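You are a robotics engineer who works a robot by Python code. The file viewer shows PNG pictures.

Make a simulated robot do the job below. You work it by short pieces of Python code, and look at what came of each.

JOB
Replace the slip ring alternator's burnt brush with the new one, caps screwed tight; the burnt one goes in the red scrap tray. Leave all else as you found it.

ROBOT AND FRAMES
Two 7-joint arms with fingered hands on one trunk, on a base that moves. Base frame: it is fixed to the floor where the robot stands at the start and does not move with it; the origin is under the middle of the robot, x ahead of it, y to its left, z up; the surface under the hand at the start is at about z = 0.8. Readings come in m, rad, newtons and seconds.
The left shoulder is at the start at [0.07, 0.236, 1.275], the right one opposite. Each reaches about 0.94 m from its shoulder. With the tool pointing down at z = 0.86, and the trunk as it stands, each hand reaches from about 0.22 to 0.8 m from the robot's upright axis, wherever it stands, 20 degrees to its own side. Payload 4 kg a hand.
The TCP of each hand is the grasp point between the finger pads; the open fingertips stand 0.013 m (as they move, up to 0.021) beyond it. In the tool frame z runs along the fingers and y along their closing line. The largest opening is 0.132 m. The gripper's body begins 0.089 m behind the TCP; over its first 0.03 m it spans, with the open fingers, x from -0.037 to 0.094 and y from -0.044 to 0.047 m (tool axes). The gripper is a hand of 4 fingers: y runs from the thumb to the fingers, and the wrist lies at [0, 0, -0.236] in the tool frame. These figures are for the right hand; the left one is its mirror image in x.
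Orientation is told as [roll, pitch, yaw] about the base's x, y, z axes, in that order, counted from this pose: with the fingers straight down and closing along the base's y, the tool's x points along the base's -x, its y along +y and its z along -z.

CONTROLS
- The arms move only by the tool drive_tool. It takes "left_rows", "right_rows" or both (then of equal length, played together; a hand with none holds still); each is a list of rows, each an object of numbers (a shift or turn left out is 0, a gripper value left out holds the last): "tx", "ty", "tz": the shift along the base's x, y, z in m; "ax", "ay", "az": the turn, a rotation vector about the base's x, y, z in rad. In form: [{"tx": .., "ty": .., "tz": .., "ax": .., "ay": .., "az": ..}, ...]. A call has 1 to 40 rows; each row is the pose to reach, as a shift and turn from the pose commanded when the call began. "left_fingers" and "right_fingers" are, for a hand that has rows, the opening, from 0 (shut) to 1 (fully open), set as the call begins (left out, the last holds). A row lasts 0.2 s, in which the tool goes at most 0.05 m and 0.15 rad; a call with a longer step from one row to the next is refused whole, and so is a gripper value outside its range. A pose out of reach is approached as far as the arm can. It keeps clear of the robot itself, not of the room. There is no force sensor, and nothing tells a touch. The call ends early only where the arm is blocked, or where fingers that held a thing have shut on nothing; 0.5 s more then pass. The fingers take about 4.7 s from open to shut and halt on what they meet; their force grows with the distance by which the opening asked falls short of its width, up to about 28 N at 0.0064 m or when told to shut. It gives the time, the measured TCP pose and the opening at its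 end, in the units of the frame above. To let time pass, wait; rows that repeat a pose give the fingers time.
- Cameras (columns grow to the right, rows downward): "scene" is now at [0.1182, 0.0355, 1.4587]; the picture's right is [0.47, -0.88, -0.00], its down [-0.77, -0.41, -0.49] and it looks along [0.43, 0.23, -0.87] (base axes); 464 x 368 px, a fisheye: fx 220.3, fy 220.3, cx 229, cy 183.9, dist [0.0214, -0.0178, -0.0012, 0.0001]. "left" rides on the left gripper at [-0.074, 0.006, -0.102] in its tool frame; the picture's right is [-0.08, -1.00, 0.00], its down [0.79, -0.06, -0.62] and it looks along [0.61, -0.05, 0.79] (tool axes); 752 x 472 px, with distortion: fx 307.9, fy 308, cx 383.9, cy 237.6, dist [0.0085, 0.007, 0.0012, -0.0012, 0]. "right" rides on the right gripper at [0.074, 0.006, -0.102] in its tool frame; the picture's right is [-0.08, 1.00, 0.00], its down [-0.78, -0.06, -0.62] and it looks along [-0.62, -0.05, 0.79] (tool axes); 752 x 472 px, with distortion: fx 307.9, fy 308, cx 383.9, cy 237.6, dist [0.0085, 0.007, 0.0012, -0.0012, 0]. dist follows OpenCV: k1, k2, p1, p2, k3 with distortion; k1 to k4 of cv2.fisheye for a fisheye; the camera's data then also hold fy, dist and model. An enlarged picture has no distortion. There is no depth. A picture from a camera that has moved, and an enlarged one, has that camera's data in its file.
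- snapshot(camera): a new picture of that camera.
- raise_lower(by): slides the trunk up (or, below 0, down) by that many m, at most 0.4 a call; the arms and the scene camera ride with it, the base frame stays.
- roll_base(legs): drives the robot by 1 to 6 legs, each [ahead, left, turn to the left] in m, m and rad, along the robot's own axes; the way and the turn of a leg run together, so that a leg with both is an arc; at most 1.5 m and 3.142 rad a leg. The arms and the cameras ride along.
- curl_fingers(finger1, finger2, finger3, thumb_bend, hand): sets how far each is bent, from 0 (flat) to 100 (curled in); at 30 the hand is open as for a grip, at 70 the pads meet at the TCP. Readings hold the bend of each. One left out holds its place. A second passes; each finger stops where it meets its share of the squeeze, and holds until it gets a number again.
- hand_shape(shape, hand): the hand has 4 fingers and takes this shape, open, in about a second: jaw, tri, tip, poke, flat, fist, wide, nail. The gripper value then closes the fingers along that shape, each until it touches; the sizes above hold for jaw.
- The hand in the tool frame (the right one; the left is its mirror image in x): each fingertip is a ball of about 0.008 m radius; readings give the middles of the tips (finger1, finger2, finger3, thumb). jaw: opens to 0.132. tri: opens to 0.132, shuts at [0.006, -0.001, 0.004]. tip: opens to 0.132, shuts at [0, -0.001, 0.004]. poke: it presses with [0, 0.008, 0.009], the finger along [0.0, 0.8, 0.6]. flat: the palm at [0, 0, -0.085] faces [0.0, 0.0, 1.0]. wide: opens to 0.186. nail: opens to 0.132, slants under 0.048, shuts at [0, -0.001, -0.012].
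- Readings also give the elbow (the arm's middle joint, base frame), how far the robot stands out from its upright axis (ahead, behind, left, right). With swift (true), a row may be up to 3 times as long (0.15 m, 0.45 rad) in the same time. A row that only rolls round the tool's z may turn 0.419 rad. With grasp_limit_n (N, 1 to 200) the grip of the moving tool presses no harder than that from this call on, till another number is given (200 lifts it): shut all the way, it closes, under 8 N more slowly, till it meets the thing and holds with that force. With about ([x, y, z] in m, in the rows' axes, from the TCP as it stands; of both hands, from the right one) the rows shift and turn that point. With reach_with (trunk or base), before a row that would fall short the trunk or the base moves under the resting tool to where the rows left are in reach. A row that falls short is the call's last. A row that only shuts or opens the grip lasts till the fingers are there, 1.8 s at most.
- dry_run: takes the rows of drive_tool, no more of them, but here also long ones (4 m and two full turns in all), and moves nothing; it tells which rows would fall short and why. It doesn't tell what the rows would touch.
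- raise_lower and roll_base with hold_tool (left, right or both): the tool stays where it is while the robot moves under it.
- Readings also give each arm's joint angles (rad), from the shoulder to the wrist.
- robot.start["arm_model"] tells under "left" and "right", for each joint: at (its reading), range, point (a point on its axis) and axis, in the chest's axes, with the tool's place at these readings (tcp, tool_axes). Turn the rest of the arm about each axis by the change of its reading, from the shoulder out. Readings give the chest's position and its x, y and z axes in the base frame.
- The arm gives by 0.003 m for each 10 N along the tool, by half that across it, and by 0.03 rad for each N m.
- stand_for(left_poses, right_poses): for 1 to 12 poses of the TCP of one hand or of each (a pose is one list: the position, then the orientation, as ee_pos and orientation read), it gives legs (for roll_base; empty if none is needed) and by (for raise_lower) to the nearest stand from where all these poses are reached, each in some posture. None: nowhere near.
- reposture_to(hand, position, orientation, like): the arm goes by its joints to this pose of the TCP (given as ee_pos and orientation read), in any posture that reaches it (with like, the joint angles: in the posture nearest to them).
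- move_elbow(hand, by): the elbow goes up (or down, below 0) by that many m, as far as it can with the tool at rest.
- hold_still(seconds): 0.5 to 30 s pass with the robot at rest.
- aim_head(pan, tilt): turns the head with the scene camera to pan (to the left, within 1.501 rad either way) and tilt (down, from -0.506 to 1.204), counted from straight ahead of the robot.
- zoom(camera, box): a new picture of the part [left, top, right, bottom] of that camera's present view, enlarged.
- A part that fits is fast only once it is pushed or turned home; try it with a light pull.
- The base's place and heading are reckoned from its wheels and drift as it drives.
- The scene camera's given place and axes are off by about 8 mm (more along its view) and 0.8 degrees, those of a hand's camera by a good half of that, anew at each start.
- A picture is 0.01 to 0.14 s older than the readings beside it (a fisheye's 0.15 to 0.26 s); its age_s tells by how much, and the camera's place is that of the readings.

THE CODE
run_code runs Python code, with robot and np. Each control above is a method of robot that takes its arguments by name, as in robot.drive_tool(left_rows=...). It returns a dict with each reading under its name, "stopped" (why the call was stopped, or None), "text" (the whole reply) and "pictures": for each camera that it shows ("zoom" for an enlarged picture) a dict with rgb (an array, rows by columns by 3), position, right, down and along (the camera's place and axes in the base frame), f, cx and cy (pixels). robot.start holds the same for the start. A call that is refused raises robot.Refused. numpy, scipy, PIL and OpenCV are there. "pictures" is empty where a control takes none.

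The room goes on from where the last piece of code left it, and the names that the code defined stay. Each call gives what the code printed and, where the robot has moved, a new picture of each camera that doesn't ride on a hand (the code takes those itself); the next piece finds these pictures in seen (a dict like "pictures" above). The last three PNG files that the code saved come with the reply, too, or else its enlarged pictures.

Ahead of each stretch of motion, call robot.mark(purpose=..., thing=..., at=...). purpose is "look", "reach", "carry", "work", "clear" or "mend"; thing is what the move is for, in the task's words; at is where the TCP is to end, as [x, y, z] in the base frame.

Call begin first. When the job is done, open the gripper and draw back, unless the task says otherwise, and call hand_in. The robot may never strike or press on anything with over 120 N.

Request:
begin()

```text
The code runs in /workdir/runs/start0.
time: 0.0
left_ee_pos: [0.4738, 0.4772, 1.2462]
left_orientation: [-0.001, 0.003, 0.0]
left_gripper_width: 0.132
left_shape: jaw
left_bend: [30.0, 30.0, 30.0, 30.0]
left_fingertips: [[-0.0225, 0.0742, 0.0051], [0.0007, 0.0735, 0.0053], [0.0229, 0.074, 0.0046], [-0.0001, -0.0755, 0.0037]]
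left_joint angles: [2.429, -0.11, 1.855, 1.527, 1.461, 0.855, -1.339]
left_elbow: [0.3038, 0.2285, 1.5334]
right_ee_pos: [0.5282, 0.0585, 1.1579]
right_orientation: [-0.003, 0.001, -0.002]
right_gripper_width: 0.1318
right_shape: jaw
right_bend: [30.0, 30.0, 30.0, 30.0]
right_fingertips: [[0.0229, 0.0742, 0.0055], [0.0006, 0.0746, 0.0044], [-0.0223, 0.0734, 0.0048], [0.0001, -0.075, 0.0043]]
right_joint angles: [2.173, -0.056, -1.847, 1.286, -1.461, 0.66, 1.295]
right_elbow: [0.3582, -0.186, 1.4644]
trunk travel left (down, up): [-0.754, 0.186]
robot x, y, heading: [-0.0037, -0.0041, -0.0]
stands out: [0.58, 0.288, 0.56, 0.295]
chest position: [0.0055, 0.0021, 1.2753]
chest axes: [[1.0, 0.0, -0.0037], [0.0, 1.0, -0.0014], [0.0037, 0.0014, 1.0]]
head pan, tilt: [0.49, 1.056]
at 0 s; pictures: scene
```

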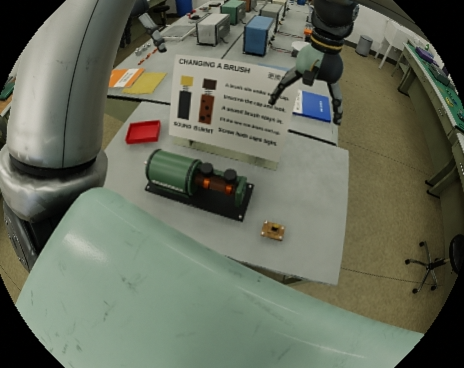

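```python
from PIL import Image
import json
def sv(p,name,scale=1):
    im=Image.fromarray(p['rgb'])
    if scale!=1: im=im.resize((int(im.width*scale),int(im.height*scale)),Image.LANCZOS)
    im.save(name)
z=robot.zoom(camera='scene',box=[160,45,305,170]); sv(z['pictures']['zoom'],'a.png')
print(z['text'])
z=robot.zoom(camera='scene',box=[135,135,265,230]); sv(z['pictures']['zoom'],'b.png')
z=robot.zoom(camera='scene',box=[245,205,305,255]); sv(z['pictures']['zoom'],'c.png')
print({k:v for k,v in z['pictures']['zoom'].items() if k!='rgb'})
print({k:v for k,v in robot.start['pictures']['scene'].items() if k!='rgb'})
print(robot.start['arm_model'])
```

```text
2.66 times; it has an f, cx and cy of its own
{'position': array([0.1182, 0.0355, 1.4587]), 'right': array([ 4.706e-01, -8.824e-01, -5.000e-04]), 'down': array([-0.77  , -0.4104, -0.4886]), 'along': array([ 0.4309,  0.2303, -0.8725]), 'f': 1556.5, 'cx': -113.9, 'cy': -113.4, 'age_s': 0.158}
{'position': array([0.1182, 0.0355, 1.4587]), 'right': array([ 4.706e-01, -8.824e-01, -5.000e-04]), 'down': array([-0.77  , -0.4104, -0.4886]), 'along': array([ 0.4309,  0.2303, -0.8725]), 'f': 220.3, 'cx': 229.0, 'cy': 183.9, 'fy': 220.3, 'dist': array([ 0.0214, -0.0178, -0.0012,  0.0001]), 'model': 'fisheye', 'age_s': 0.158}
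{'left': {'at': [2.42915, -0.10996, 1.85563, 1.52769, 1.46102, 0.85486, -1.33884], 'range': [[-1.15192, 2.96706], [-0.40143, 2.56563], [-2.56563, 2.56563], [0.03491, 2.51327], [-1.46608, 1.46608], [-2.00713, 2.00713], [-3.00197, 3.00197]], 'point': [[0.0653, 0.1605, 0.0007], [0.0653, 0.2338, 0.0008], [0.1327, 0.2222, 0.0795], [0.2989, 0.2252, 0.2597], [0.4055, 0.4862, 0.2642], [0.4635, 0.4726, 0.213], [0.4638, 0.4727, 0.158]], 'axis': [[0.0, -1.0, -0.0014], [-0.7592, -0.0009, 0.6508], [-0.6469, 0.1108, -0.7545], [-0.7086, 0.2784, 0.6484], [-0.6342, 0.1518, -0.7581], [0.23, 0.9732, 0.0025], [-0.006, -0.0012, 1.0]], 'slides': [False, False, False, False, False, False, False], 'tcp': [0.4649, 0.4729, -0.0233], 'tool_axes': [[-1.0, 0.0002, -0.006], [0.0002, 1.0, 0.0012], [0.006, 0.0012, -1.0]]}, 'right': {'at': [2.17311, -0.0562, -1.84638, 1.28683, -1.46067, 0.65904, 1.29556], 'range': [[-1.15192, 2.96706], [-0.40143, 2.56563], [-2.56563, 2.56563], [0.03491, 2.51327], [-1.46608, 1.46608], [-2.00713, 2.00713], [-3.00197, 3.00197]], 'point': [[0.0653, -0.164, 0.0003], [0.0653, -0.2372, 0.0002], [0.1509, -0.2315, 0.0595], [0.3539, -0.1878, 0.1898], [0.4718, 0.0682, 0.1857], [0.5184, 0.0552, 0.124], [0.5187, 0.0553, 0.069]], 'axis': [[0.0, -1.0, -0.0014], [0.5695, 0.0011, -0.822], [0.8207, 0.0554, 0.5687], [-0.5606, 0.2705, 0.7826], [0.7568, -0.2161, 0.6168], [0.2723, 0.9622, 0.0029], [0.0064, 0.0013, -1.0]], 'slides': [False, False, False, False, False, False, False], 'tcp': [0.5199, 0.0555, -0.1124], 'tool_axes': [[-1.0, 0.0006, -0.0064], [0.0006, 1.0, 0.0013], [0.0064, 0.0013, -1.0]]}}
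at 0 s; pictures: a.png, b.png, c.png
```

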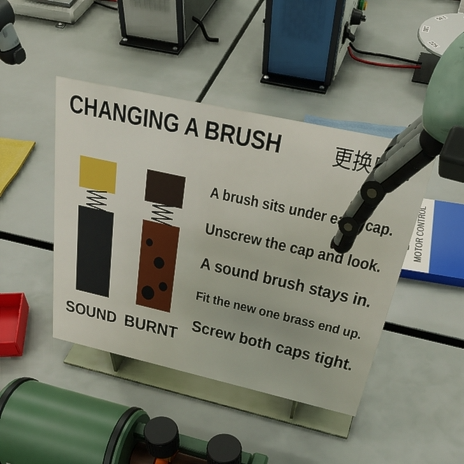

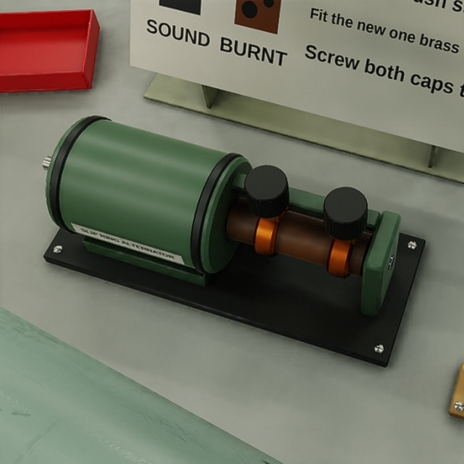

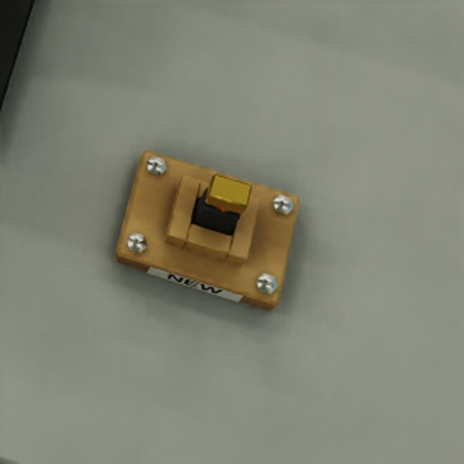

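```python
R=robot.snapshot(camera='right'); pr0=R['pictures']['right']; sv(pr0,'a.png',1.5)
L=robot.snapshot(camera='left'); pl0=L['pictures']['left']; sv(pl0,'b.png',1.5)
z=robot.zoom(camera='scene',box=[188,150,252,214]); zs0=z['pictures']['zoom']; sv(zs0,'c.png',2)
for p in (pr0,pl0,zs0): print({k:v for k,v in p.items() if k!='rgb'})
```

```text
{'position': array([0.4551, 0.0648, 1.2586]), 'right': array([ 7.920e-02,  9.968e-01, -3.000e-04]), 'down': array([ 0.7856, -0.0622,  0.6156]), 'along': array([ 0.6136, -0.0491, -0.7881]), 'f': 307.9, 'cx': 383.9, 'cy': 237.6, 'fy': 308.0, 'dist': array([ 0.0085,  0.007 ,  0.0012, -0.0012,  0.    ]), 'model': 'radial', 'age_s': 0.034}
{'position': array([0.5485, 0.4806, 1.3478]), 'right': array([ 0.0767, -0.997 ,  0.002 ]), 'down': array([-0.7836, -0.059 ,  0.6185]), 'along': array([-0.6165, -0.049 , -0.7858]), 'f': 307.9, 'cx': 383.9, 'cy': 237.6, 'fy': 308.0, 'dist': array([ 0.0085,  0.007 ,  0.0012, -0.0012,  0.    ]), 'model': 'radial', 'age_s': 0.021}
{'position': array([0.1182, 0.0355, 1.4587]), 'right': array([ 4.706e-01, -8.824e-01, -5.000e-04]), 'down': array([-0.77  , -0.4104, -0.4886]), 'along': array([ 0.4309,  0.2303, -0.8725]), 'f': 1568.9, 'cx': 297.9, 'cy': 245.7, 'age_s': 0.158}
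at 0 s; pictures: a.png, b.png, c.png
```

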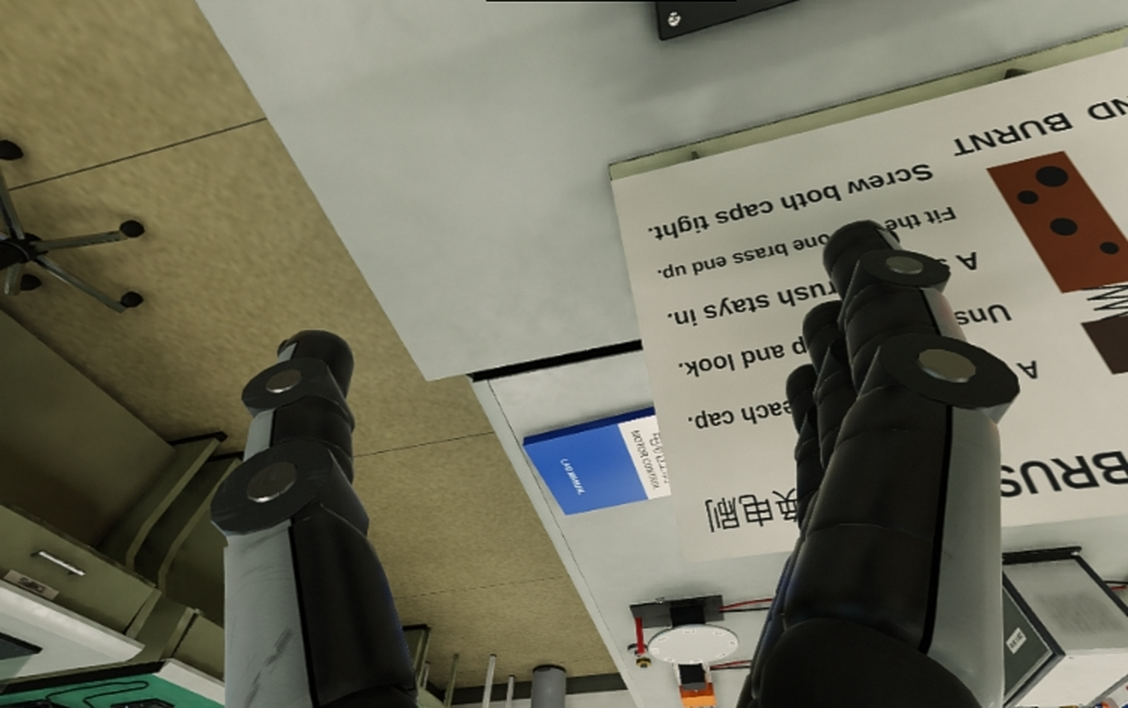

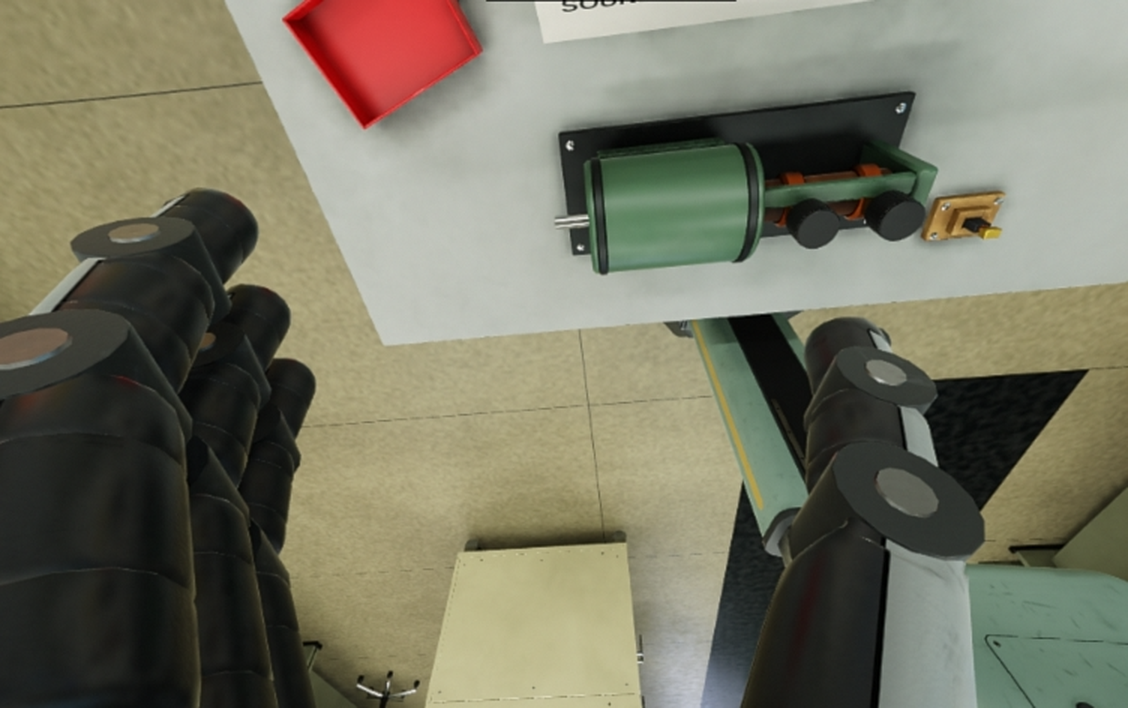

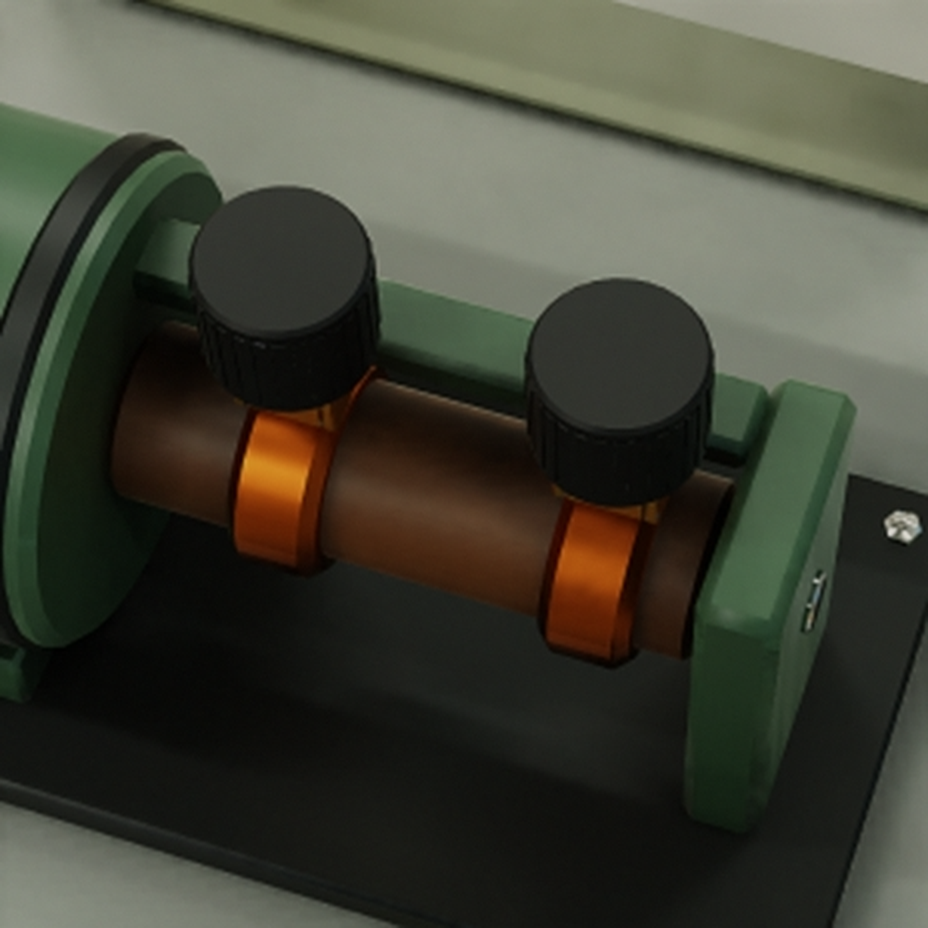

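```python
z=robot.zoom(camera='left',box=[505,85,635,175]); zl0=z['pictures']['zoom']; sv(zl0,'a.png',1.5); print(z['text'], zl0['rgb'].shape)
z=robot.zoom(camera='left',box=[590,110,700,180]); zl1=z['pictures']['zoom']; sv(zl1,'b.png',1.5); print(z['text'])
z=robot.zoom(camera='scene',box=[253,211,293,251]); zs1=z['pictures']['zoom']; sv(zs1,'c.png',2); print(z['text'])
for p in (zl0,zl1,zs1): print({k:v for k,v in p.items() if k!='rgb'})
```

```text
5.24 times; it has an f, cx and cy of its own (472, 752, 3)
6.75 times; it has an f, cx and cy of its own
7.86 times; it has an f, cx and cy of its own
{'position': array([0.5485, 0.4806, 1.3478]), 'right': array([ 0.0767, -0.997 ,  0.002 ]), 'down': array([-0.7836, -0.059 ,  0.6185]), 'along': array([-0.6165, -0.049 , -0.7858]), 'f': 1614.9, 'cx': -596.0, 'cy': 798.7, 'age_s': 0.021}
{'position': array([0.5485, 0.4806, 1.3478]), 'right': array([ 0.0767, -0.997 ,  0.002 ]), 'down': array([-0.7836, -0.059 ,  0.6185]), 'along': array([-0.6165, -0.049 , -0.7858]), 'f': 2077.6, 'cx': -1369.4, 'cy': 857.4, 'age_s': 0.021}
{'position': array([0.1182, 0.0355, 1.4587]), 'right': array([ 4.706e-01, -8.824e-01, -5.000e-04]), 'down': array([-0.77  , -0.4104, -0.4886]), 'along': array([ 0.4309,  0.2303, -0.8725]), 'f': 1730.9, 'cx': -129.2, 'cy': -155.2, 'age_s': 0.158}
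at 0 s; pictures: a.png, b.png, c.png
```

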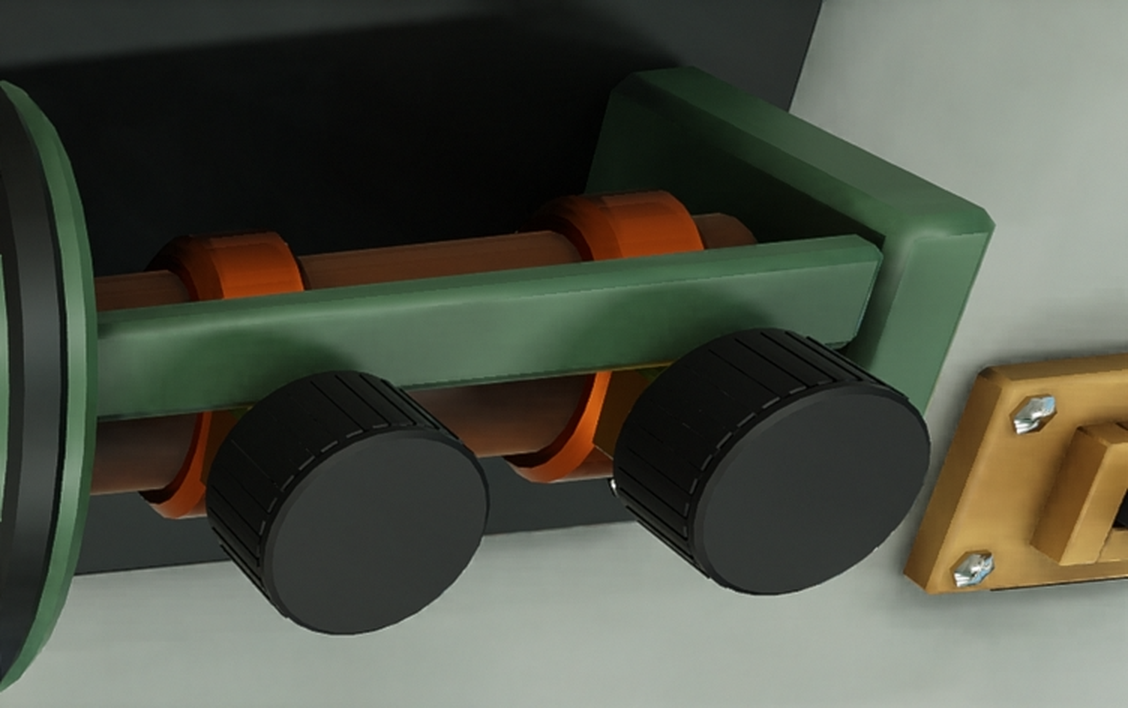

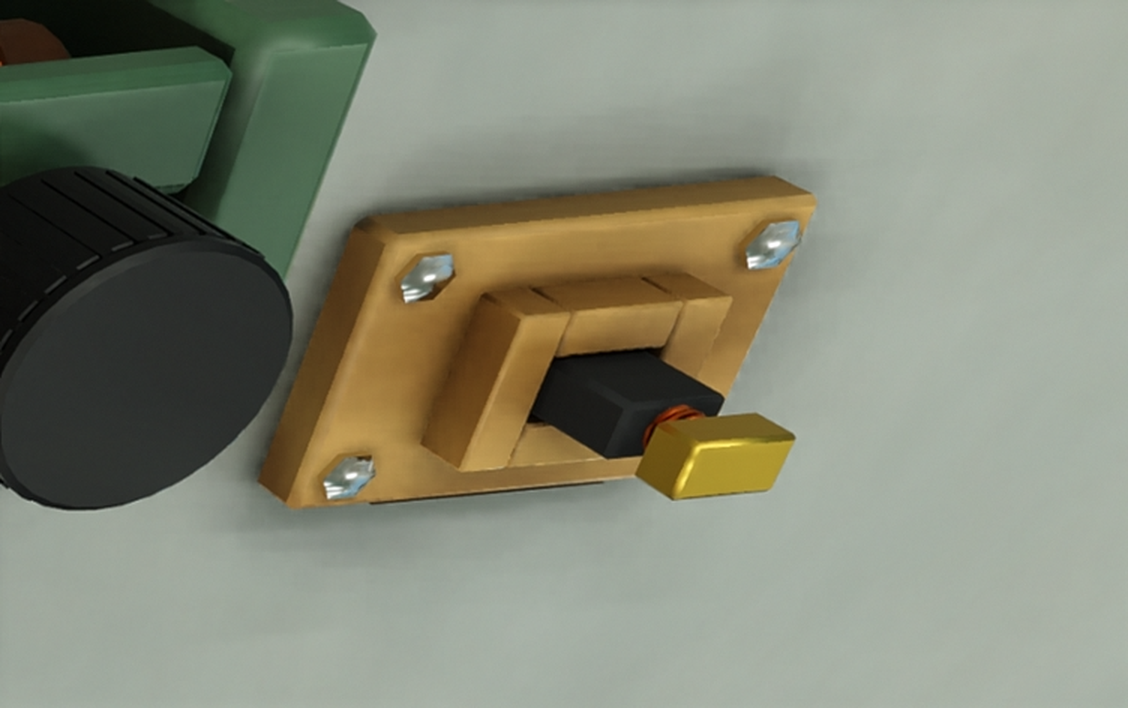

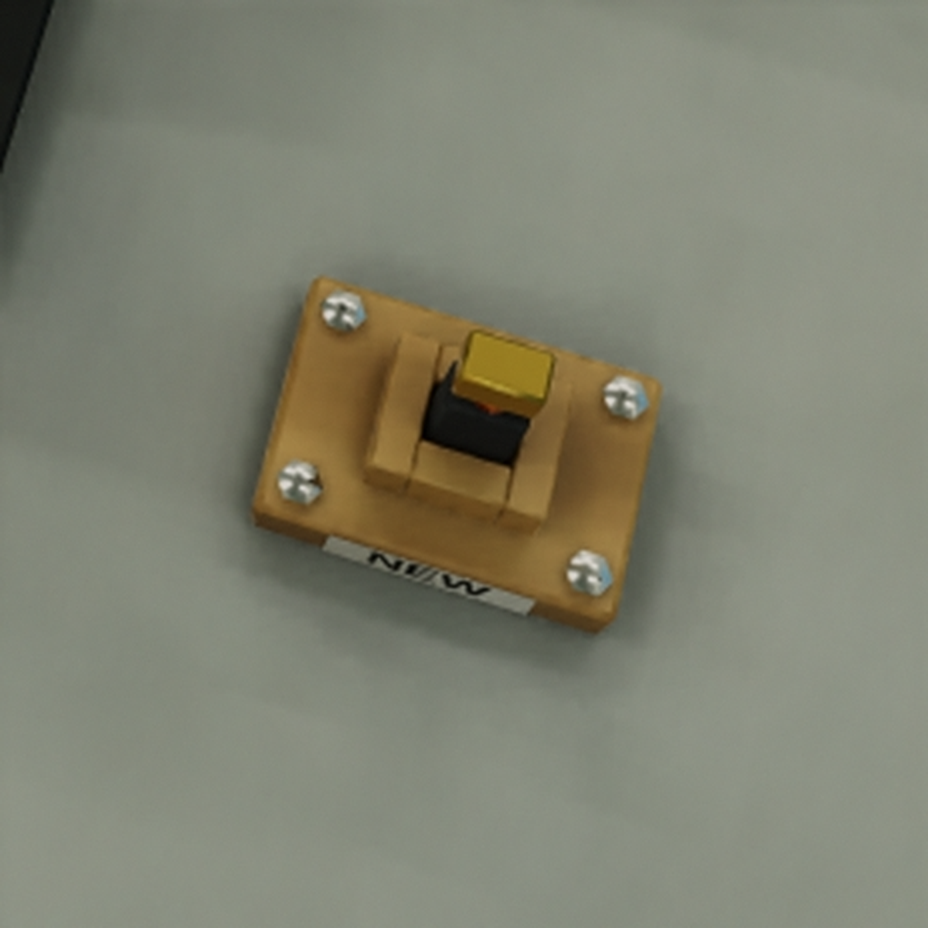

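```python
import cv2
np.set_printoptions(precision=4,suppress=True,linewidth=150)
def ray(p,u,v,s=1):
    if s!=1: u=(u+.5)/s-.5; v=(v+.5)/s-.5
    K=np.array([[p['f'],0,p['cx']],[0,p.get('fy',p['f']),p['cy']],[0,0,1.]])
    pt=np.array([[[u,v]]],float)
    if p.get('model')=='fisheye': x,y=cv2.fisheye.undistortPoints(pt,K,np.array(p['dist']))[0,0]
    elif 'dist' in p: x,y=cv2.undistortPoints(pt,K,np.array(p['dist']))[0,0]
    else: x,y=(u-p['cx'])/p['f'],(v-p['cy'])/p['f']
    d=x*np.array(p['right'])+y*np.array(p['down'])+np.array(p['along'])
    return np.array(p['position']),d/np.linalg.norm(d)
def tri(*rays):
    A=np.zeros((3,3));b=np.zeros(3)
    for o,d in rays:
        M=np.eye(3)-np.outer(d,d);A+=M;b+=M@o
    x=np.linalg.solve(A,b)
    return x,np.array([np.linalg.norm(np.cross(x-o,d)) for o,d in rays])
def onz(r,z):
    o,d=r; return o+d*(z-o[2])/d[2]
def proj(p,X,s=1):
    X=np.atleast_2d(X)-np.array(p['position'])
    c=np.stack([X@p['right'],X@p['down'],X@p['along']],1)
    K=np.array([[p['f'],0,p['cx']],[0,p.get('fy',p['f']),p['cy']],[0,0,1.]])
    if p.get('model')=='fisheye': uv=cv2.fisheye.projectPoints(c[None],np.zeros(3),np.zeros(3),K,np.array(p['dist']))[0][0]
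    else: uv=cv2.projectPoints(c,np.zeros(3),np.zeros(3),K,np.array(p.get('dist',np.zeros(5))))[0][:,0]
    return (uv+.5)*s-.5
print('capA',tri(ray(zs0,282,260,2),ray(zl0,374,533,1.5)))
print('capB',tri(ray(zs0,619,355,2),ray(zl0,813,492,1.5)))
print('new top',tri(ray(zs1,507,367,2),ray(zl1,735,468,1.5)))
for a,b in [((343,311),(427,277)),((626,397),(773,244)),((299,482),(349,477)),]:
    print('screw',tri(ray(zs1,*a,2),ray(zl1,*b,1.5)))
ps0=robot.start['pictures']['scene']
print('plate screw',tri(ray(zs0,902,526,2),ray(pl0,901,108,1.5),ray(pr0,674,19,1.5)))
z=robot.zoom(camera='scene',box=[115,105,175,160]); zs2=z['pictures']['zoom']; sv(zs2,'a.png',2)
z=robot.zoom(camera='left',box=[180,0,340,100]); zl2=z['pictures']['zoom']; sv(zl2,'b.png',1.5)
sv(ps0,'c.png',2.5)
```

```text
capA (array([0.3928, 0.2483, 0.9432]), array([0.0038, 0.0038]))
capB (array([0.4054, 0.1784, 0.9449]), array([0.0055, 0.0055]))
new top (array([0.365 , 0.0029, 0.8527]), array([0.0073, 0.0073]))
screw (array([0.3783, 0.0337, 0.8067]), array([0.0068, 0.0068]))
screw (array([ 0.3885, -0.0219,  0.8074]), array([0.0074, 0.0074]))
screw (array([0.3421, 0.0277, 0.808 ]), array([0.0066, 0.0066]))
plate screw (array([0.4747, 0.1383, 0.8042]), array([0.0068, 0.0064, 0.0031]))
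at 0 s; pictures: a.png, b.png, c.png
```

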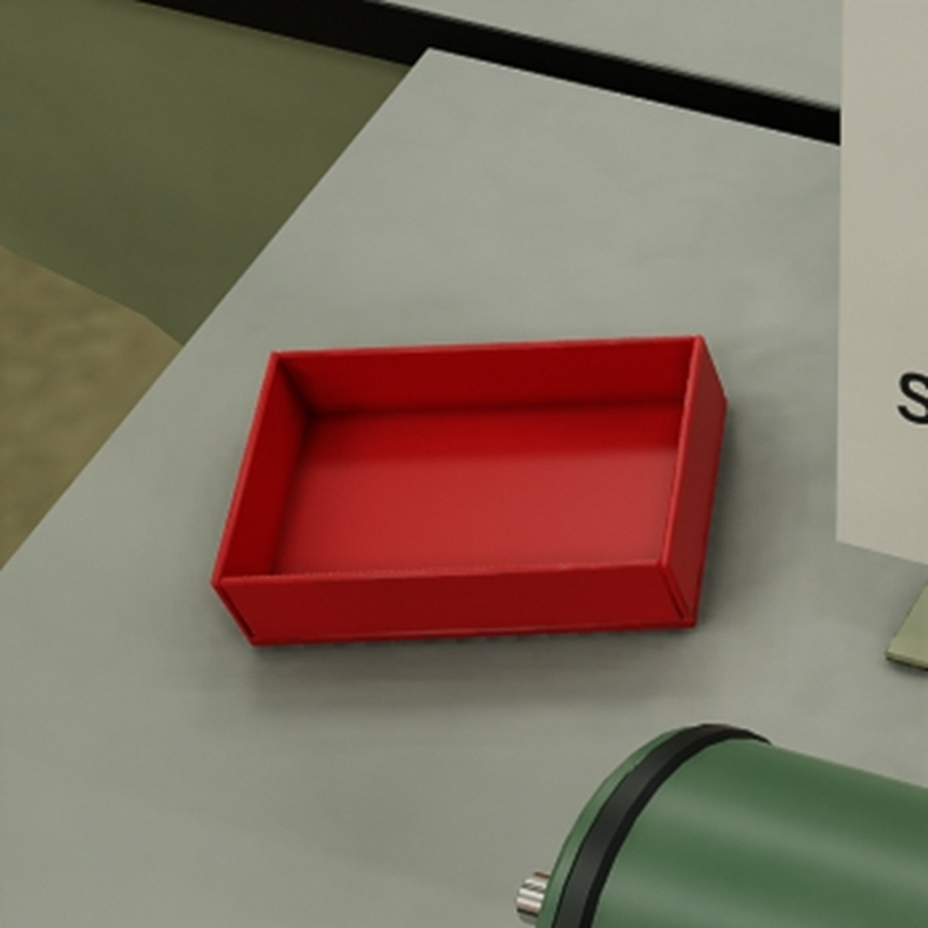

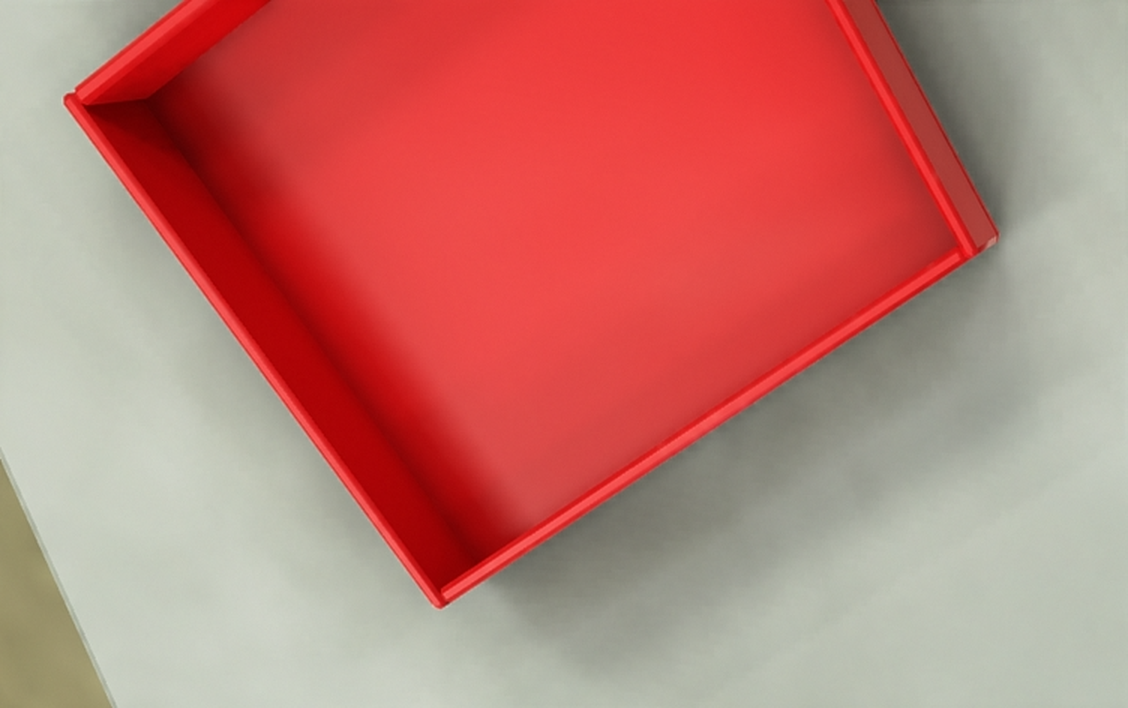

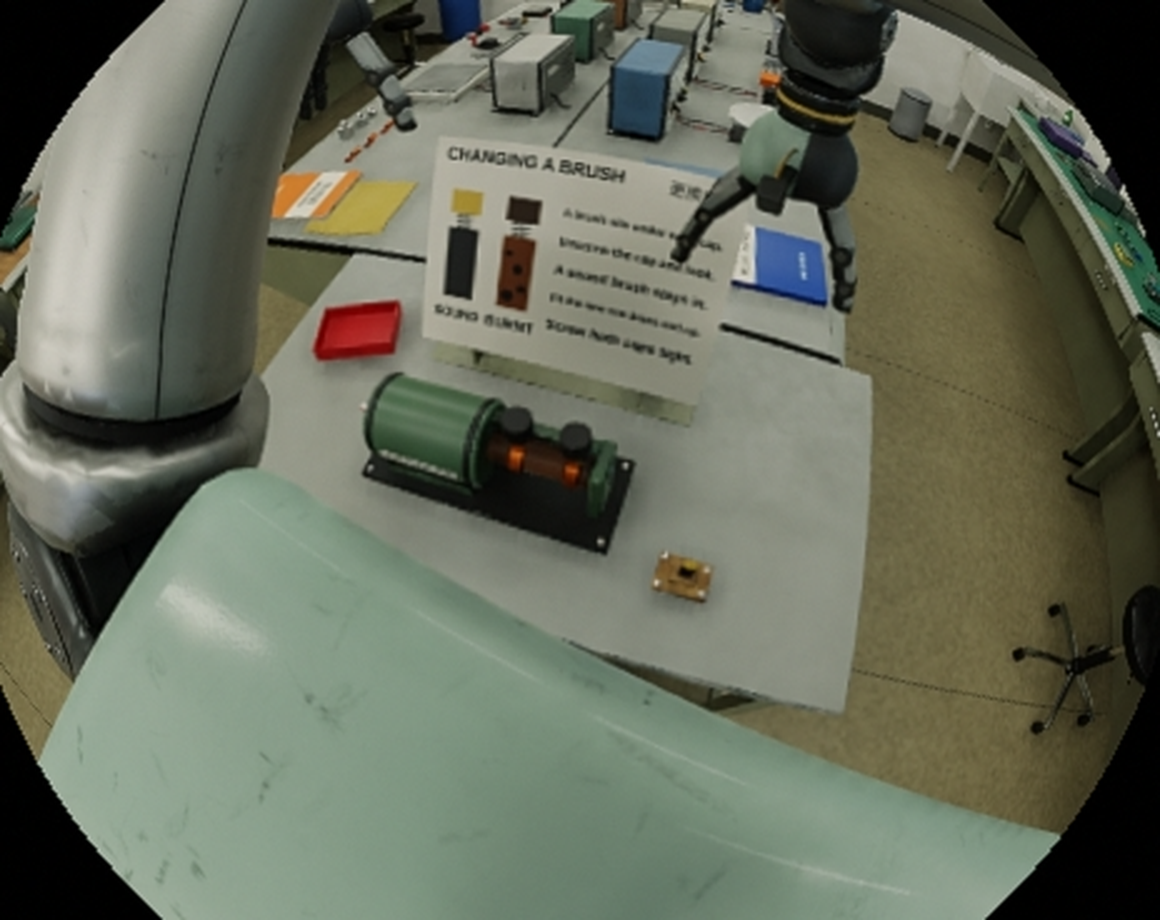

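```python
print('tray c1',tri(ray(zs2,214,580,2),ray(zl2,440,606,1.5)))
print('tray c2',tri(ray(zs2,667,565,2),ray(zl2,972,255,1.5)))
print('tray c3',tri(ray(zs2,273,353,2),ray(zl2,66,98,1.5)))
print('tray c4',onz(ray(zs2,700,337,2),0.825))
print('sign BR',tri(ray(ps0,697,404,2.5),ray(pr0,611,180,1.5)))
print('sign BL',tri(ray(zs2,837,540,2),ray(pl0,544,43,1.5)))
for zz in (1.0,1.05,1.1):
    print(onz(ray(ps0,439,138,2.5),zz), onz(ray(pr0,688,563,1.5),zz))
from scipy.spatial.transform import Rotation as Rot
def row(t=(0,0,0),a=(0,0,0)): return dict(tx=float(t[0]),ty=float(t[1]),tz=float(t[2]),ax=float(a[0]),ay=float(a[1]),az=float(a[2]))
p0=np.array(robot.start['right_ee_pos'])
for tgt in ([0.405,0.178,0.935],[0.393,0.248,0.935]):
    d=np.array(tgt)-p0
    rows=[row(d+[0,0,0.1],(0,0,-1.39)),row(d,(0,0,-1.39))]+[row(d,(0,0,a)) for a in (-0.5,0.5,1.5,2.5,3.1,3.6,4.0,4.3)]
    print(robot.dry_run(right_rows=rows)['text'])
print(robot.start.keys())
```

```text
tray c1 (array([0.4184, 0.6921, 0.8119]), array([0.0021, 0.0021]))
tray c2 (array([0.4927, 0.5716, 0.8084]), array([0.0001, 0.0001]))
tray c3 (array([0.5065, 0.7505, 0.8049]), array([0.0022, 0.0022]))
tray c4 [0.5662 0.6085 0.825 ]
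sign BR (array([0.5861, 0.0873, 0.8382]), array([0.0019, 0.0019]))
sign BL (array([0.5088, 0.5067, 0.838 ]), array([0.0014, 0.0014]))
[0.8092 0.673  1.    ] [0.9491 0.1474 1.    ]
[0.7339 0.6035 1.05  ] [0.8535 0.1314 1.05  ]
[0.6585 0.534  1.1   ] [0.758  0.1155 1.1   ]
right hand would fall short: row 1, 2 (row 1: joint 5, 7 at its end (1 is at the shoulder); short by 0.011 m and 0.07 rad; another posture of the arm reaches the last pose; with reach_with the robot looks for a place from which the rows are in reach)
right fingertips at the last pose, as now bent (base frame): [[0.481, 0.168, 0.931], [0.471, 0.147, 0.931], [0.462, 0.126, 0.931], [0.335, 0.207, 0.932]]
right hand would fall short: row 1, 2, 3, 4, 5, 6, 7, 8, 9, 10 (row 1: the arm would meet the robot's body; short by 0.061 m and 0.332 rad; no clear posture reaches the last pose from here; it does with the base 0.141 m ahead and 0.141 to the left and the trunk moved by 0.15; it does with the tool turned by [0.244, 0.087, 0.0] rad about the base axes; with reach_with the robot looks for a place from which the rows are in reach)
right fingertips at the last pose, as now bent (base frame): [[0.469, 0.238, 0.931], [0.459, 0.217, 0.931], [0.45, 0.196, 0.931], [0.323, 0.277, 0.932]]
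dict_keys(['stopped', 'text', 'time', 'left_ee_pos', 'left_orientation', 'left_gripper_width', 'left_shape', 'left_bend', 'left_fingertips', 'left_joint angles', 'left_elbow', 'right_ee_pos', 'right_orientation', 'right_gripper_width', 'right_shape', 'right_bend', 'right_fingertips', 'right_joint angles', 'right_elbow', 'trunk travel left (down, up)', 'robot x, y, heading', 'stands out', 'chest position', 'chest axes', 'head pan, tilt', 'pictures', 'arm_model'])
at 0 s; pictures: scene
```

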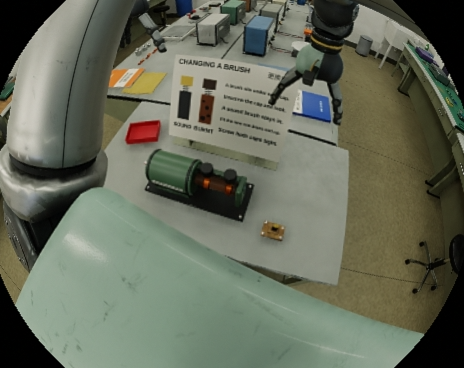

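```python
for uv in [(383,345),(1128,283),(225,0)]: print('table L',onz(ray(pl0,*uv,1.5),0.79))
for uv in [(843,713),(871,376),(356,254),(570,640)]: print('table S',onz(ray(ps0,*uv,2.5),0.79))
for uv in [(472,541),(620,535),(1088,370),(940,380),(725,700)]: print('floor L',onz(ray(pl0,*uv,1.5),0.0))
print('sign top', onz(ray(ps0,439,138,2.5),1.15), onz(ray(pr0,688,563,1.5),1.15))
z=robot.zoom(camera='left',box=[400,190,752,472]); sv(z['pictures']['zoom'],'a.png',1.5)
z=robot.zoom(camera='scene',box=[220,235,350,320]); sv(z['pictures']['zoom'],'b.png',2)
A=[0.393,0.248];B=[0.405,0.178]
rp=[[*c,zz,0,0,y] for c in (A,B) for zz,y in ((0.935,-0.8),(0.935,1.7),(1.02,3.0))]
lp=[[*A,0.93,0,0,0.18],[*B,0.93,0,0,0.18],[*B,1.03,0,0,0.18],[0.365,0.003,0.85,0,0,0.18],[0.365,0.003,1.0,0,0,0.18],[0.5,0.65,0.87,0,0,0.18]]
print(robot.stand_for(left_poses=lp,right_poses=rp)['text'])
print(robot.stand_for(left_poses=lp)['text'])
print(robot.stand_for(right_poses=rp)['text'])
```

```text
table L [0.1115 0.7365 0.79  ]
table L [ 0.2932 -0.2835  0.79  ]
table L [0.5136 0.8084 0.79  ]
table S [ 0.2873 -0.2575  0.79  ]
table S [ 0.8348 -0.1601  0.79  ]
table S [0.6622 0.8195 0.79  ]
table S [0.2267 0.0982 0.79  ]
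floor L [-1.8082  0.8577  0.    ]
floor L [-1.6939  0.0708  0.    ]
floor L [-0.4251 -1.5194  0.    ]
floor L [-0.5159 -1.0099  0.    ]
floor L [-4.2196 -1.1993  0.    ]
sign top [0.5832 0.4645 1.15  ] [0.6625 0.0995 1.15  ]
legs: [[0.075, 0.075, 0.0]]
by: 0.0
legs: [[0.075, 0.075, 0.0]]
by: 0.0
legs: [[0.0, 0.075, 0.0]]
by: 0.0
at 0 s; pictures: scene, a.png, b.png
```

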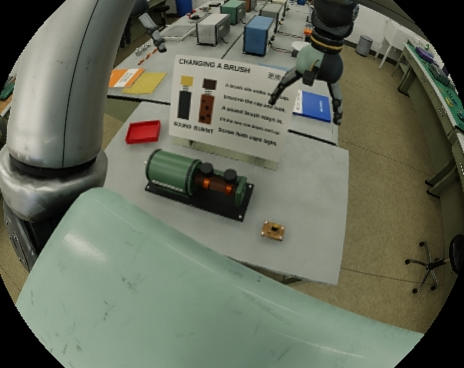

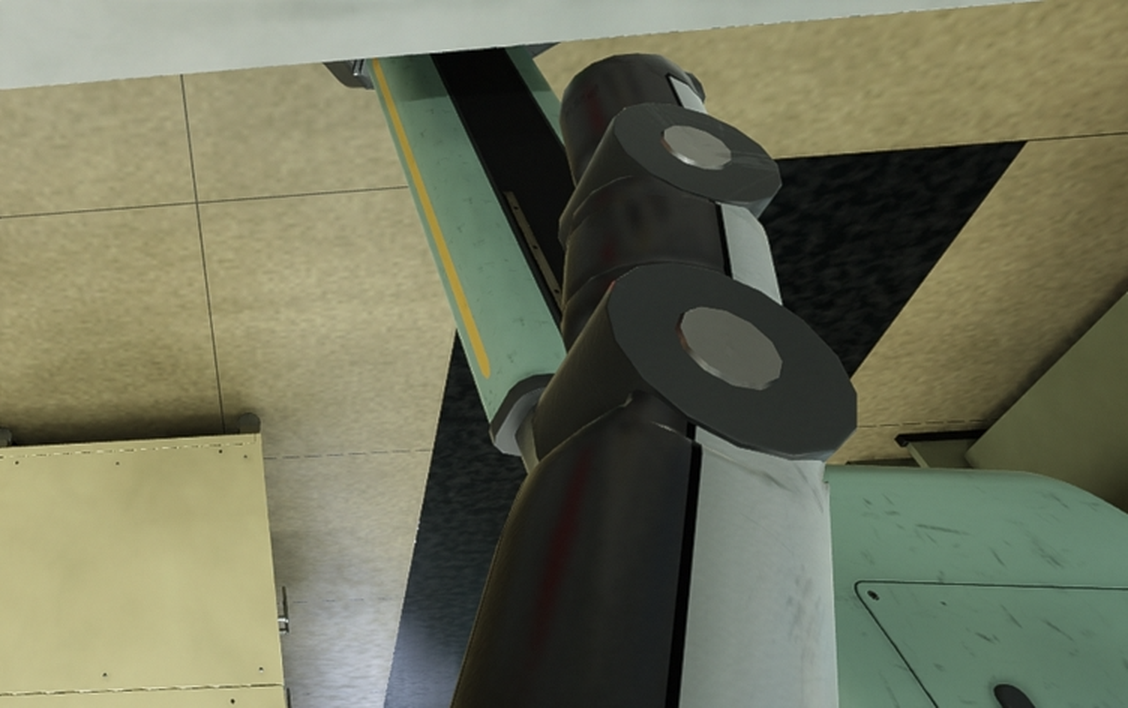

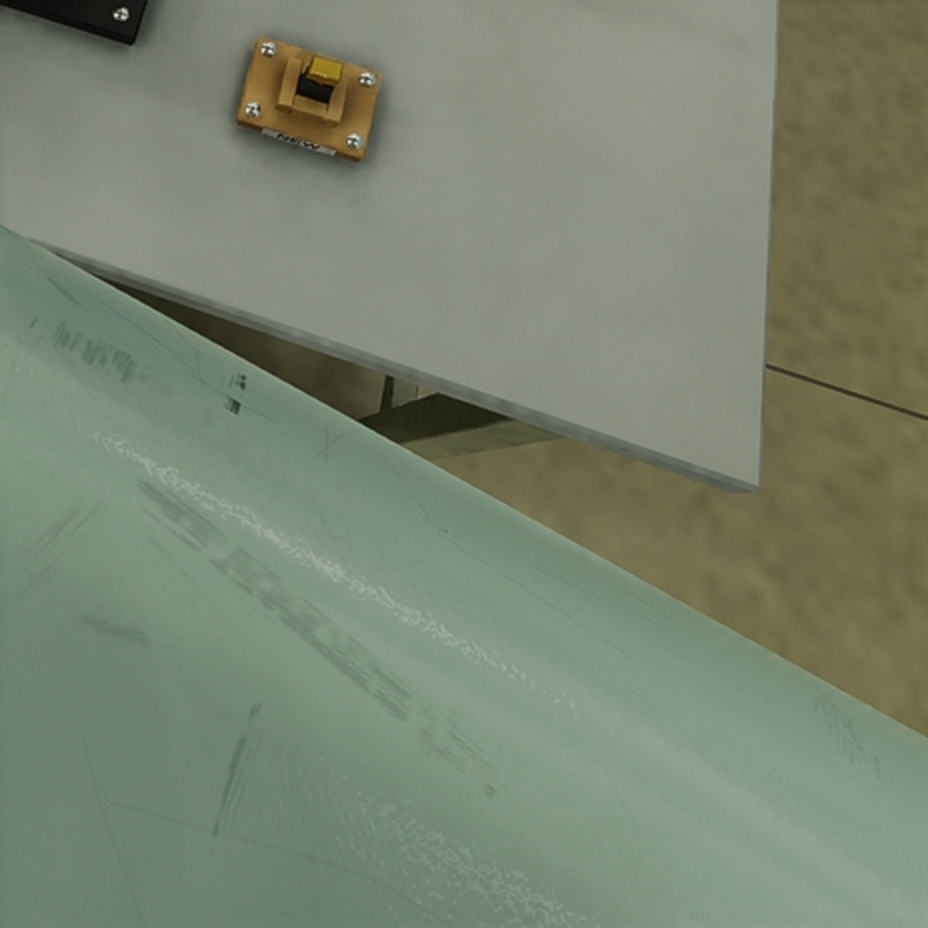

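```python
pR=np.array(robot.start['right_ee_pos']);pL=np.array(robot.start['left_ee_pos'])
def rel(P,b,th,dz=0):
    c,s=np.cos(th),np.sin(th); d=np.array(P[:2])-b
    return np.array([c*d[0]+s*d[1],-s*d[0]+c*d[1],P[2]-dz])
N=[0.365,0.003];T=[0.5,0.66]
for b,th,dz in [((-0.02,0.12),0,0),((-0.02,0.12),0,0.1),((-0.012,0.06),0.176,0),((-0.012,0.06),0.176,0.1),((0,0),0.31,0)]:
    print('== stand',b,th,dz)
    for nm,c in (('A',A),('B',B)):
        d=rel([*c,0.935],np.array(b),th,dz)-pR
        rows=[row(d+[0,0,0.08],(0,0,-1.2-th)),row(d,(0,0,-1.2-th))]+[row(d,(0,0,a-th)) for a in (-0.5,0.5,1.5,2.5,3.1,3.6,4.0)]+[row(d+[0,0,0.08],(0,0,4.0-th))]
        print(' R',nm,robot.dry_run(right_rows=rows)['text'].split('\n')[0][:260])
    for y in (0.176,0.176+np.pi/2,0.176-np.pi/2):
        rows=[row(rel(P,np.array(b),th,dz)-pL,(0,0,y-th)) for P in ([*A,1.03],[*A,0.93],[*B,1.03],[*B,0.93],[*T,0.87],[*N,1.03],[*N,0.84])]
        rr=[row((-0.1,-0.35,0))]*len(rows)
        print(' L',round(y,2),robot.dry_run(left_rows=rows,right_rows=rr)['text'].split('\n')[0][:260])
```

```text
== stand (-0.02, 0.12) 0 0
 R A every row is in reach
 R B every row is in reach
 L 0.18 left hand would fall short: row 1, 2, 3, 4, 5, 6, 7 (row 1: the arm would meet the robot's body; short by 0.229 m and 0.087 rad; the last pose is in reach with the trunk moved by -0.05 m; with reach_with the robot looks for a place from which the rows are in r
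 L 1.75 left hand would fall short: row 1, 2, 3, 4, 5, 6, 7 (row 1: the arm would meet the robot's body; short by 0.231 m and 0.977 rad; another posture of the arm reaches the last pose; with reach_with the robot looks for a place from which the rows are in reach)
 L -1.39 left hand would fall short: row 1, 2, 3, 4, 5, 6, 7 (row 1: the arm would meet the robot's body; short by 0.229 m and 0.768 rad; another posture of the arm reaches the last pose; with reach_with the robot looks for a place from which the rows are in reach)
== stand (-0.02, 0.12) 0 0.1
 R A every row is in reach
 R B every row is in reach
 L 0.18 left hand would fall short: row 1, 2, 3, 4, 5, 6, 7 (row 1: the arm would meet the robot's body; short by 0.268 m and 0.105 rad; another posture of the arm reaches the last pose; with reach_with the robot looks for a place from which the rows are in reach)
 L 1.75 left hand would fall short: row 1, 2, 3, 4, 5, 6, 7 (row 1: the arm would meet the robot's body; short by 0.267 m and 0.977 rad; another posture of the arm reaches the last pose; with reach_with the robot looks for a place from which the rows are in reach)
 L -1.39 left hand would fall short: row 1, 2, 3, 4, 5, 6, 7 (row 1: the arm would meet the robot's body; short by 0.268 m and 0.785 rad; the last pose is in reach with the trunk moved by 0.05 m; with reach_with the robot looks for a place from which the rows are in re
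== stand (-0.012, 0.06) 0.176 0
 R A right hand would fall short: row 1, 2 (row 1: joint 5, 7 at its end (1 is at the shoulder); short by 0.004 m and 0.035 rad; another posture of the arm reaches the last pose; with reach_with the robot looks for a place from which the rows are in reach)
 R B right hand would fall short: row 1, 2 (row 1: joint 5, 7 at its end (1 is at the shoulder); short by 0.006 m and 0.052 rad; another posture of the arm reaches the last pose; with reach_with the robot looks for a place from which the rows are in reach)
 L 0.18 left hand would fall short: row 1, 2, 3, 4, 5, 6, 7 (row 1: the arm would meet the robot's body; short by 0.24 m and 0.0 rad; another posture of the arm reaches the last pose; with reach_with the robot looks for a place from which the rows are in reach)
 L 1.75 left hand would fall short: row 1, 2, 3, 4, 5, 6, 7 (row 1: the arm would meet the robot's body; short by 0.239 m and 0.89 rad; another posture of the arm reaches the last pose; with reach_with the robot looks for a place from which the rows are in reach)
 L -1.39 left hand would fall short: row 1, 2, 3, 4, 5, 6, 7 (row 1: the arm would meet the robot's body; short by 0.239 m and 0.89 rad; another posture of the arm reaches the last pose; with reach_with the robot looks for a place from which the rows are in reach)
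== stand (-0.012, 0.06) 0.176 0.1
 R A every row is in reach
 R B every row is in reach
 L 0.18 left hand would fall short: row 1, 2, 3, 4, 5, 6, 7 (row 1: the arm would meet the robot's body; short by 0.279 m and 0.0 rad; the last pose is in reach with the trunk moved by 0.05 m; with reach_with the robot looks for a place from which the rows are in reac
 L 1.75 left hand would fall short: row 1, 2, 3, 4, 5, 6, 7 (row 1: the arm would meet the robot's body; short by 0.28 m and 0.908 rad; another posture of the arm reaches the last pose; with reach_with the robot looks for a place from which the rows are in reach)
 L -1.39 left hand would fall short: row 1, 2, 3, 4, 5, 6, 7 (row 1: the arm would meet the robot's body; short by 0.286 m and 0.925 rad; another posture of the arm reaches the last pose; with reach_with the robot looks for a place from which the rows are in reach)
== stand (0, 0) 0.31 0
 R A right hand would fall short: row 1, 2 (row 1: joint 5, 7 at its end (1 is at the shoulder); short by 0.01 m and 0.087 rad; another posture of the arm reaches the last pose; with reach_with the robot looks for a place from which the rows are in reach)
 R B right hand would fall short: row 1, 2 (row 1: joint 5, 7 at its end (1 is at the shoulder); short by 0.015 m and 0.14 rad; another posture of the arm reaches the last pose; with reach_with the robot looks for a place from which the rows are in reach)
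 L 0.18 left hand would fall short: row 1, 2, 3, 4, 5, 6, 7 (row 1: the arm would meet the robot's body; short by 0.235 m and 0.07 rad; another posture of the arm reaches the last pose; with reach_with the robot looks for a place from which the rows are in reach)
 L 1.75 left hand would fall short: row 1, 2, 3, 4, 5, 6, 7 (row 1: the arm would meet the robot's body; short by 0.236 m and 0.803 rad; another posture of the arm reaches the last pose; with reach_with the robot looks for a place from which the rows are in reach)
 L -1.39 left hand would fall short: row 1, 2, 3, 4, 5, 6, 7 (row 1: the arm would meet the robot's body; short by 0.243 m and 0.977 rad; another posture of the arm reaches the last pose; with reach_with the robot looks for a place from which the rows are in reach)
at 0 s; pictures: scene
```

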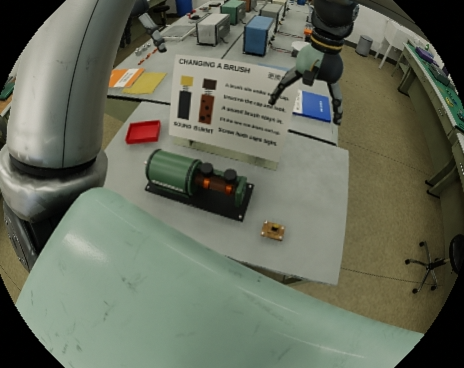

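```python
M=np.array([1,-1,1])
for b,th,dz in [((-0.02,0.12),0,0),((-0.02,0.12),0,-0.08),((-0.02,0.10),0,0),((-0.03,0.15),0,0)]:
    print('== stand',b,th,dz)
    for y in (0.176,0.176+np.pi/2,0.176-np.pi/2,0.176-np.pi):
        rows=[row(M*rel(P,np.array(b),th,dz)-pR,(0,0,-(y-th))) for P in ([*A,1.03],[*A,0.93],[*B,1.03],[*B,0.93],[*T,0.87],[*N,1.03],[*N,0.84])]
        print(' L',round(y,2),robot.dry_run(right_rows=rows)['text'].split('\n')[0][:260])
    for nm,c in (('A',A),('B',B)):
        d=rel([*c,0.935],np.array(b),th,dz)-pR
        rows=[row(d+[0,0,0.08],(0,0,-1.39-th)),row(d,(0,0,-1.39-th))]+[row(d,(0,0,a-th)) for a in (-0.5,0.5,1.5,2.5,3.1,3.6,4.0,4.3,4.5)]+[row(d+[0,0,0.08],(0,0,4.5-th))]
        print(' R',nm,robot.dry_run(right_rows=rows)['text'].split('\n')[0][:260])
AM=robot.start['arm_model']
def fk(side,q):
    m=AM[side]; Rm=np.eye(3); t=np.zeros(3); pts=[]
    for i in range(7):
        a=np.array(m['axis'][i]);a=a/np.linalg.norm(a);p=np.array(m['point'][i])
        pts.append(Rm@p+t)
        Ri=Rot.from_rotvec(a*(q[i]-m['at'][i])).as_matrix()
        t=Rm@(p-Ri@p)+t; Rm=Rm@Ri
    return Rm@np.array(m['tcp'])+t, Rm@np.array(m['tool_axes']).T, np.array(pts)
```

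```text
== stand (-0.02, 0.12) 0 0
 L 0.18 every row is in reach
 L 1.75 right hand would fall short: row 1, 2, 3, 4, 5, 6, 7 (row 1: joint 5, 7 at its end (1 is at the shoulder); short by 0.043 m and 0.297 rad; another posture of the arm reaches the last pose; with reach_with the robot looks for a place from which the rows are in 
 L -1.39 every row is in reach
 L -2.97 every row is in reach
 R A right hand would fall short: row 1, 2 (row 1: joint 5, 7 at its end (1 is at the shoulder); short by 0.012 m and 0.087 rad; another posture of the arm reaches the last pose; with reach_with the robot looks for a place from which the rows are in reach)
 R B right hand would fall short: row 1, 2 (row 1: joint 5, 7 at its end (1 is at the shoulder); short by 0.009 m and 0.07 rad; another posture of the arm reaches the last pose; with reach_with the robot looks for a place from which the rows are in reach)
== stand (-0.02, 0.12) 0 -0.08
 L 0.18 every row is in reach
 L 1.75 right hand would fall short: row 1, 2, 3, 4, 5, 6, 7 (row 1: joint 5, 7 at its end (1 is at the shoulder); short by 0.036 m and 0.279 rad; another posture of the arm reaches the last pose; with reach_with the robot looks for a place from which the rows are in 
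 L -1.39 every row is in reach
 L -2.97 every row is in reach
 R A right hand would fall short: row 1, 2 (row 1: joint 5, 7 at its end (1 is at the shoulder); short by 0.008 m and 0.07 rad; another posture of the arm reaches the last pose; with reach_with the robot looks for a place from which the rows are in reach)
 R B right hand would fall short: row 1, 2 (row 1: joint 5, 7 at its end (1 is at the shoulder); short by 0.006 m and 0.07 rad; another posture of the arm reaches the last pose; with reach_with the robot looks for a place from which the rows are in reach)
== stand (-0.02, 0.1) 0 0
 L 0.18 every row is in reach
 L 1.75 right hand would fall short: row 1, 2, 3, 4, 5, 6, 7 (row 1: joint 5, 7 at its end (1 is at the shoulder); short by 0.043 m and 0.279 rad; another posture of the arm reaches the last pose; with reach_with the robot looks for a place from which the rows are in 
 L -1.39 every row is in reach
 L -2.97 every row is in reach
 R A right hand would fall short: row 1, 2 (row 1: joint 5, 7 at its end (1 is at the shoulder); short by 0.011 m and 0.07 rad; another posture of the arm reaches the last pose; with reach_with the robot looks for a place from which the rows are in reach)
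 R B right hand would fall short: row 1, 2 (row 1: joint 5, 7 at its end (1 is at the shoulder); short by 0.009 m and 0.07 rad; another posture of the arm reaches the last pose; with reach_with the robot looks for a place from which the rows are in reach)
== stand (-0.03, 0.15) 0 0
 L 0.18 every row is in reach
 L 1.75 right hand would fall short: row 1, 2, 3, 4, 5, 6, 7 (row 1: joint 5, 7 at its end (1 is at the shoulder); short by 0.04 m and 0.297 rad; the last pose is in reach with the trunk moved by -0.05 m; with reach_with the robot looks for a place from which the rows
 L -1.39 every row is in reach
 L -2.97 every row is in reach
 R A right hand would fall short: row 1, 2 (row 1: joint 5, 7 at its end (1 is at the shoulder); short by 0.009 m and 0.07 rad; another posture of the arm reaches the last pose; with reach_with the robot looks for a place from which the rows are in reach)
 R B right hand would fall short: row 1, 2 (row 1: joint 5, 7 at its end (1 is at the shoulder); short by 0.006 m and 0.052 rad; another posture of the arm reaches the last pose; with reach_with the robot looks for a place from which the rows are in reach)
at 0 s; pictures: scene
```

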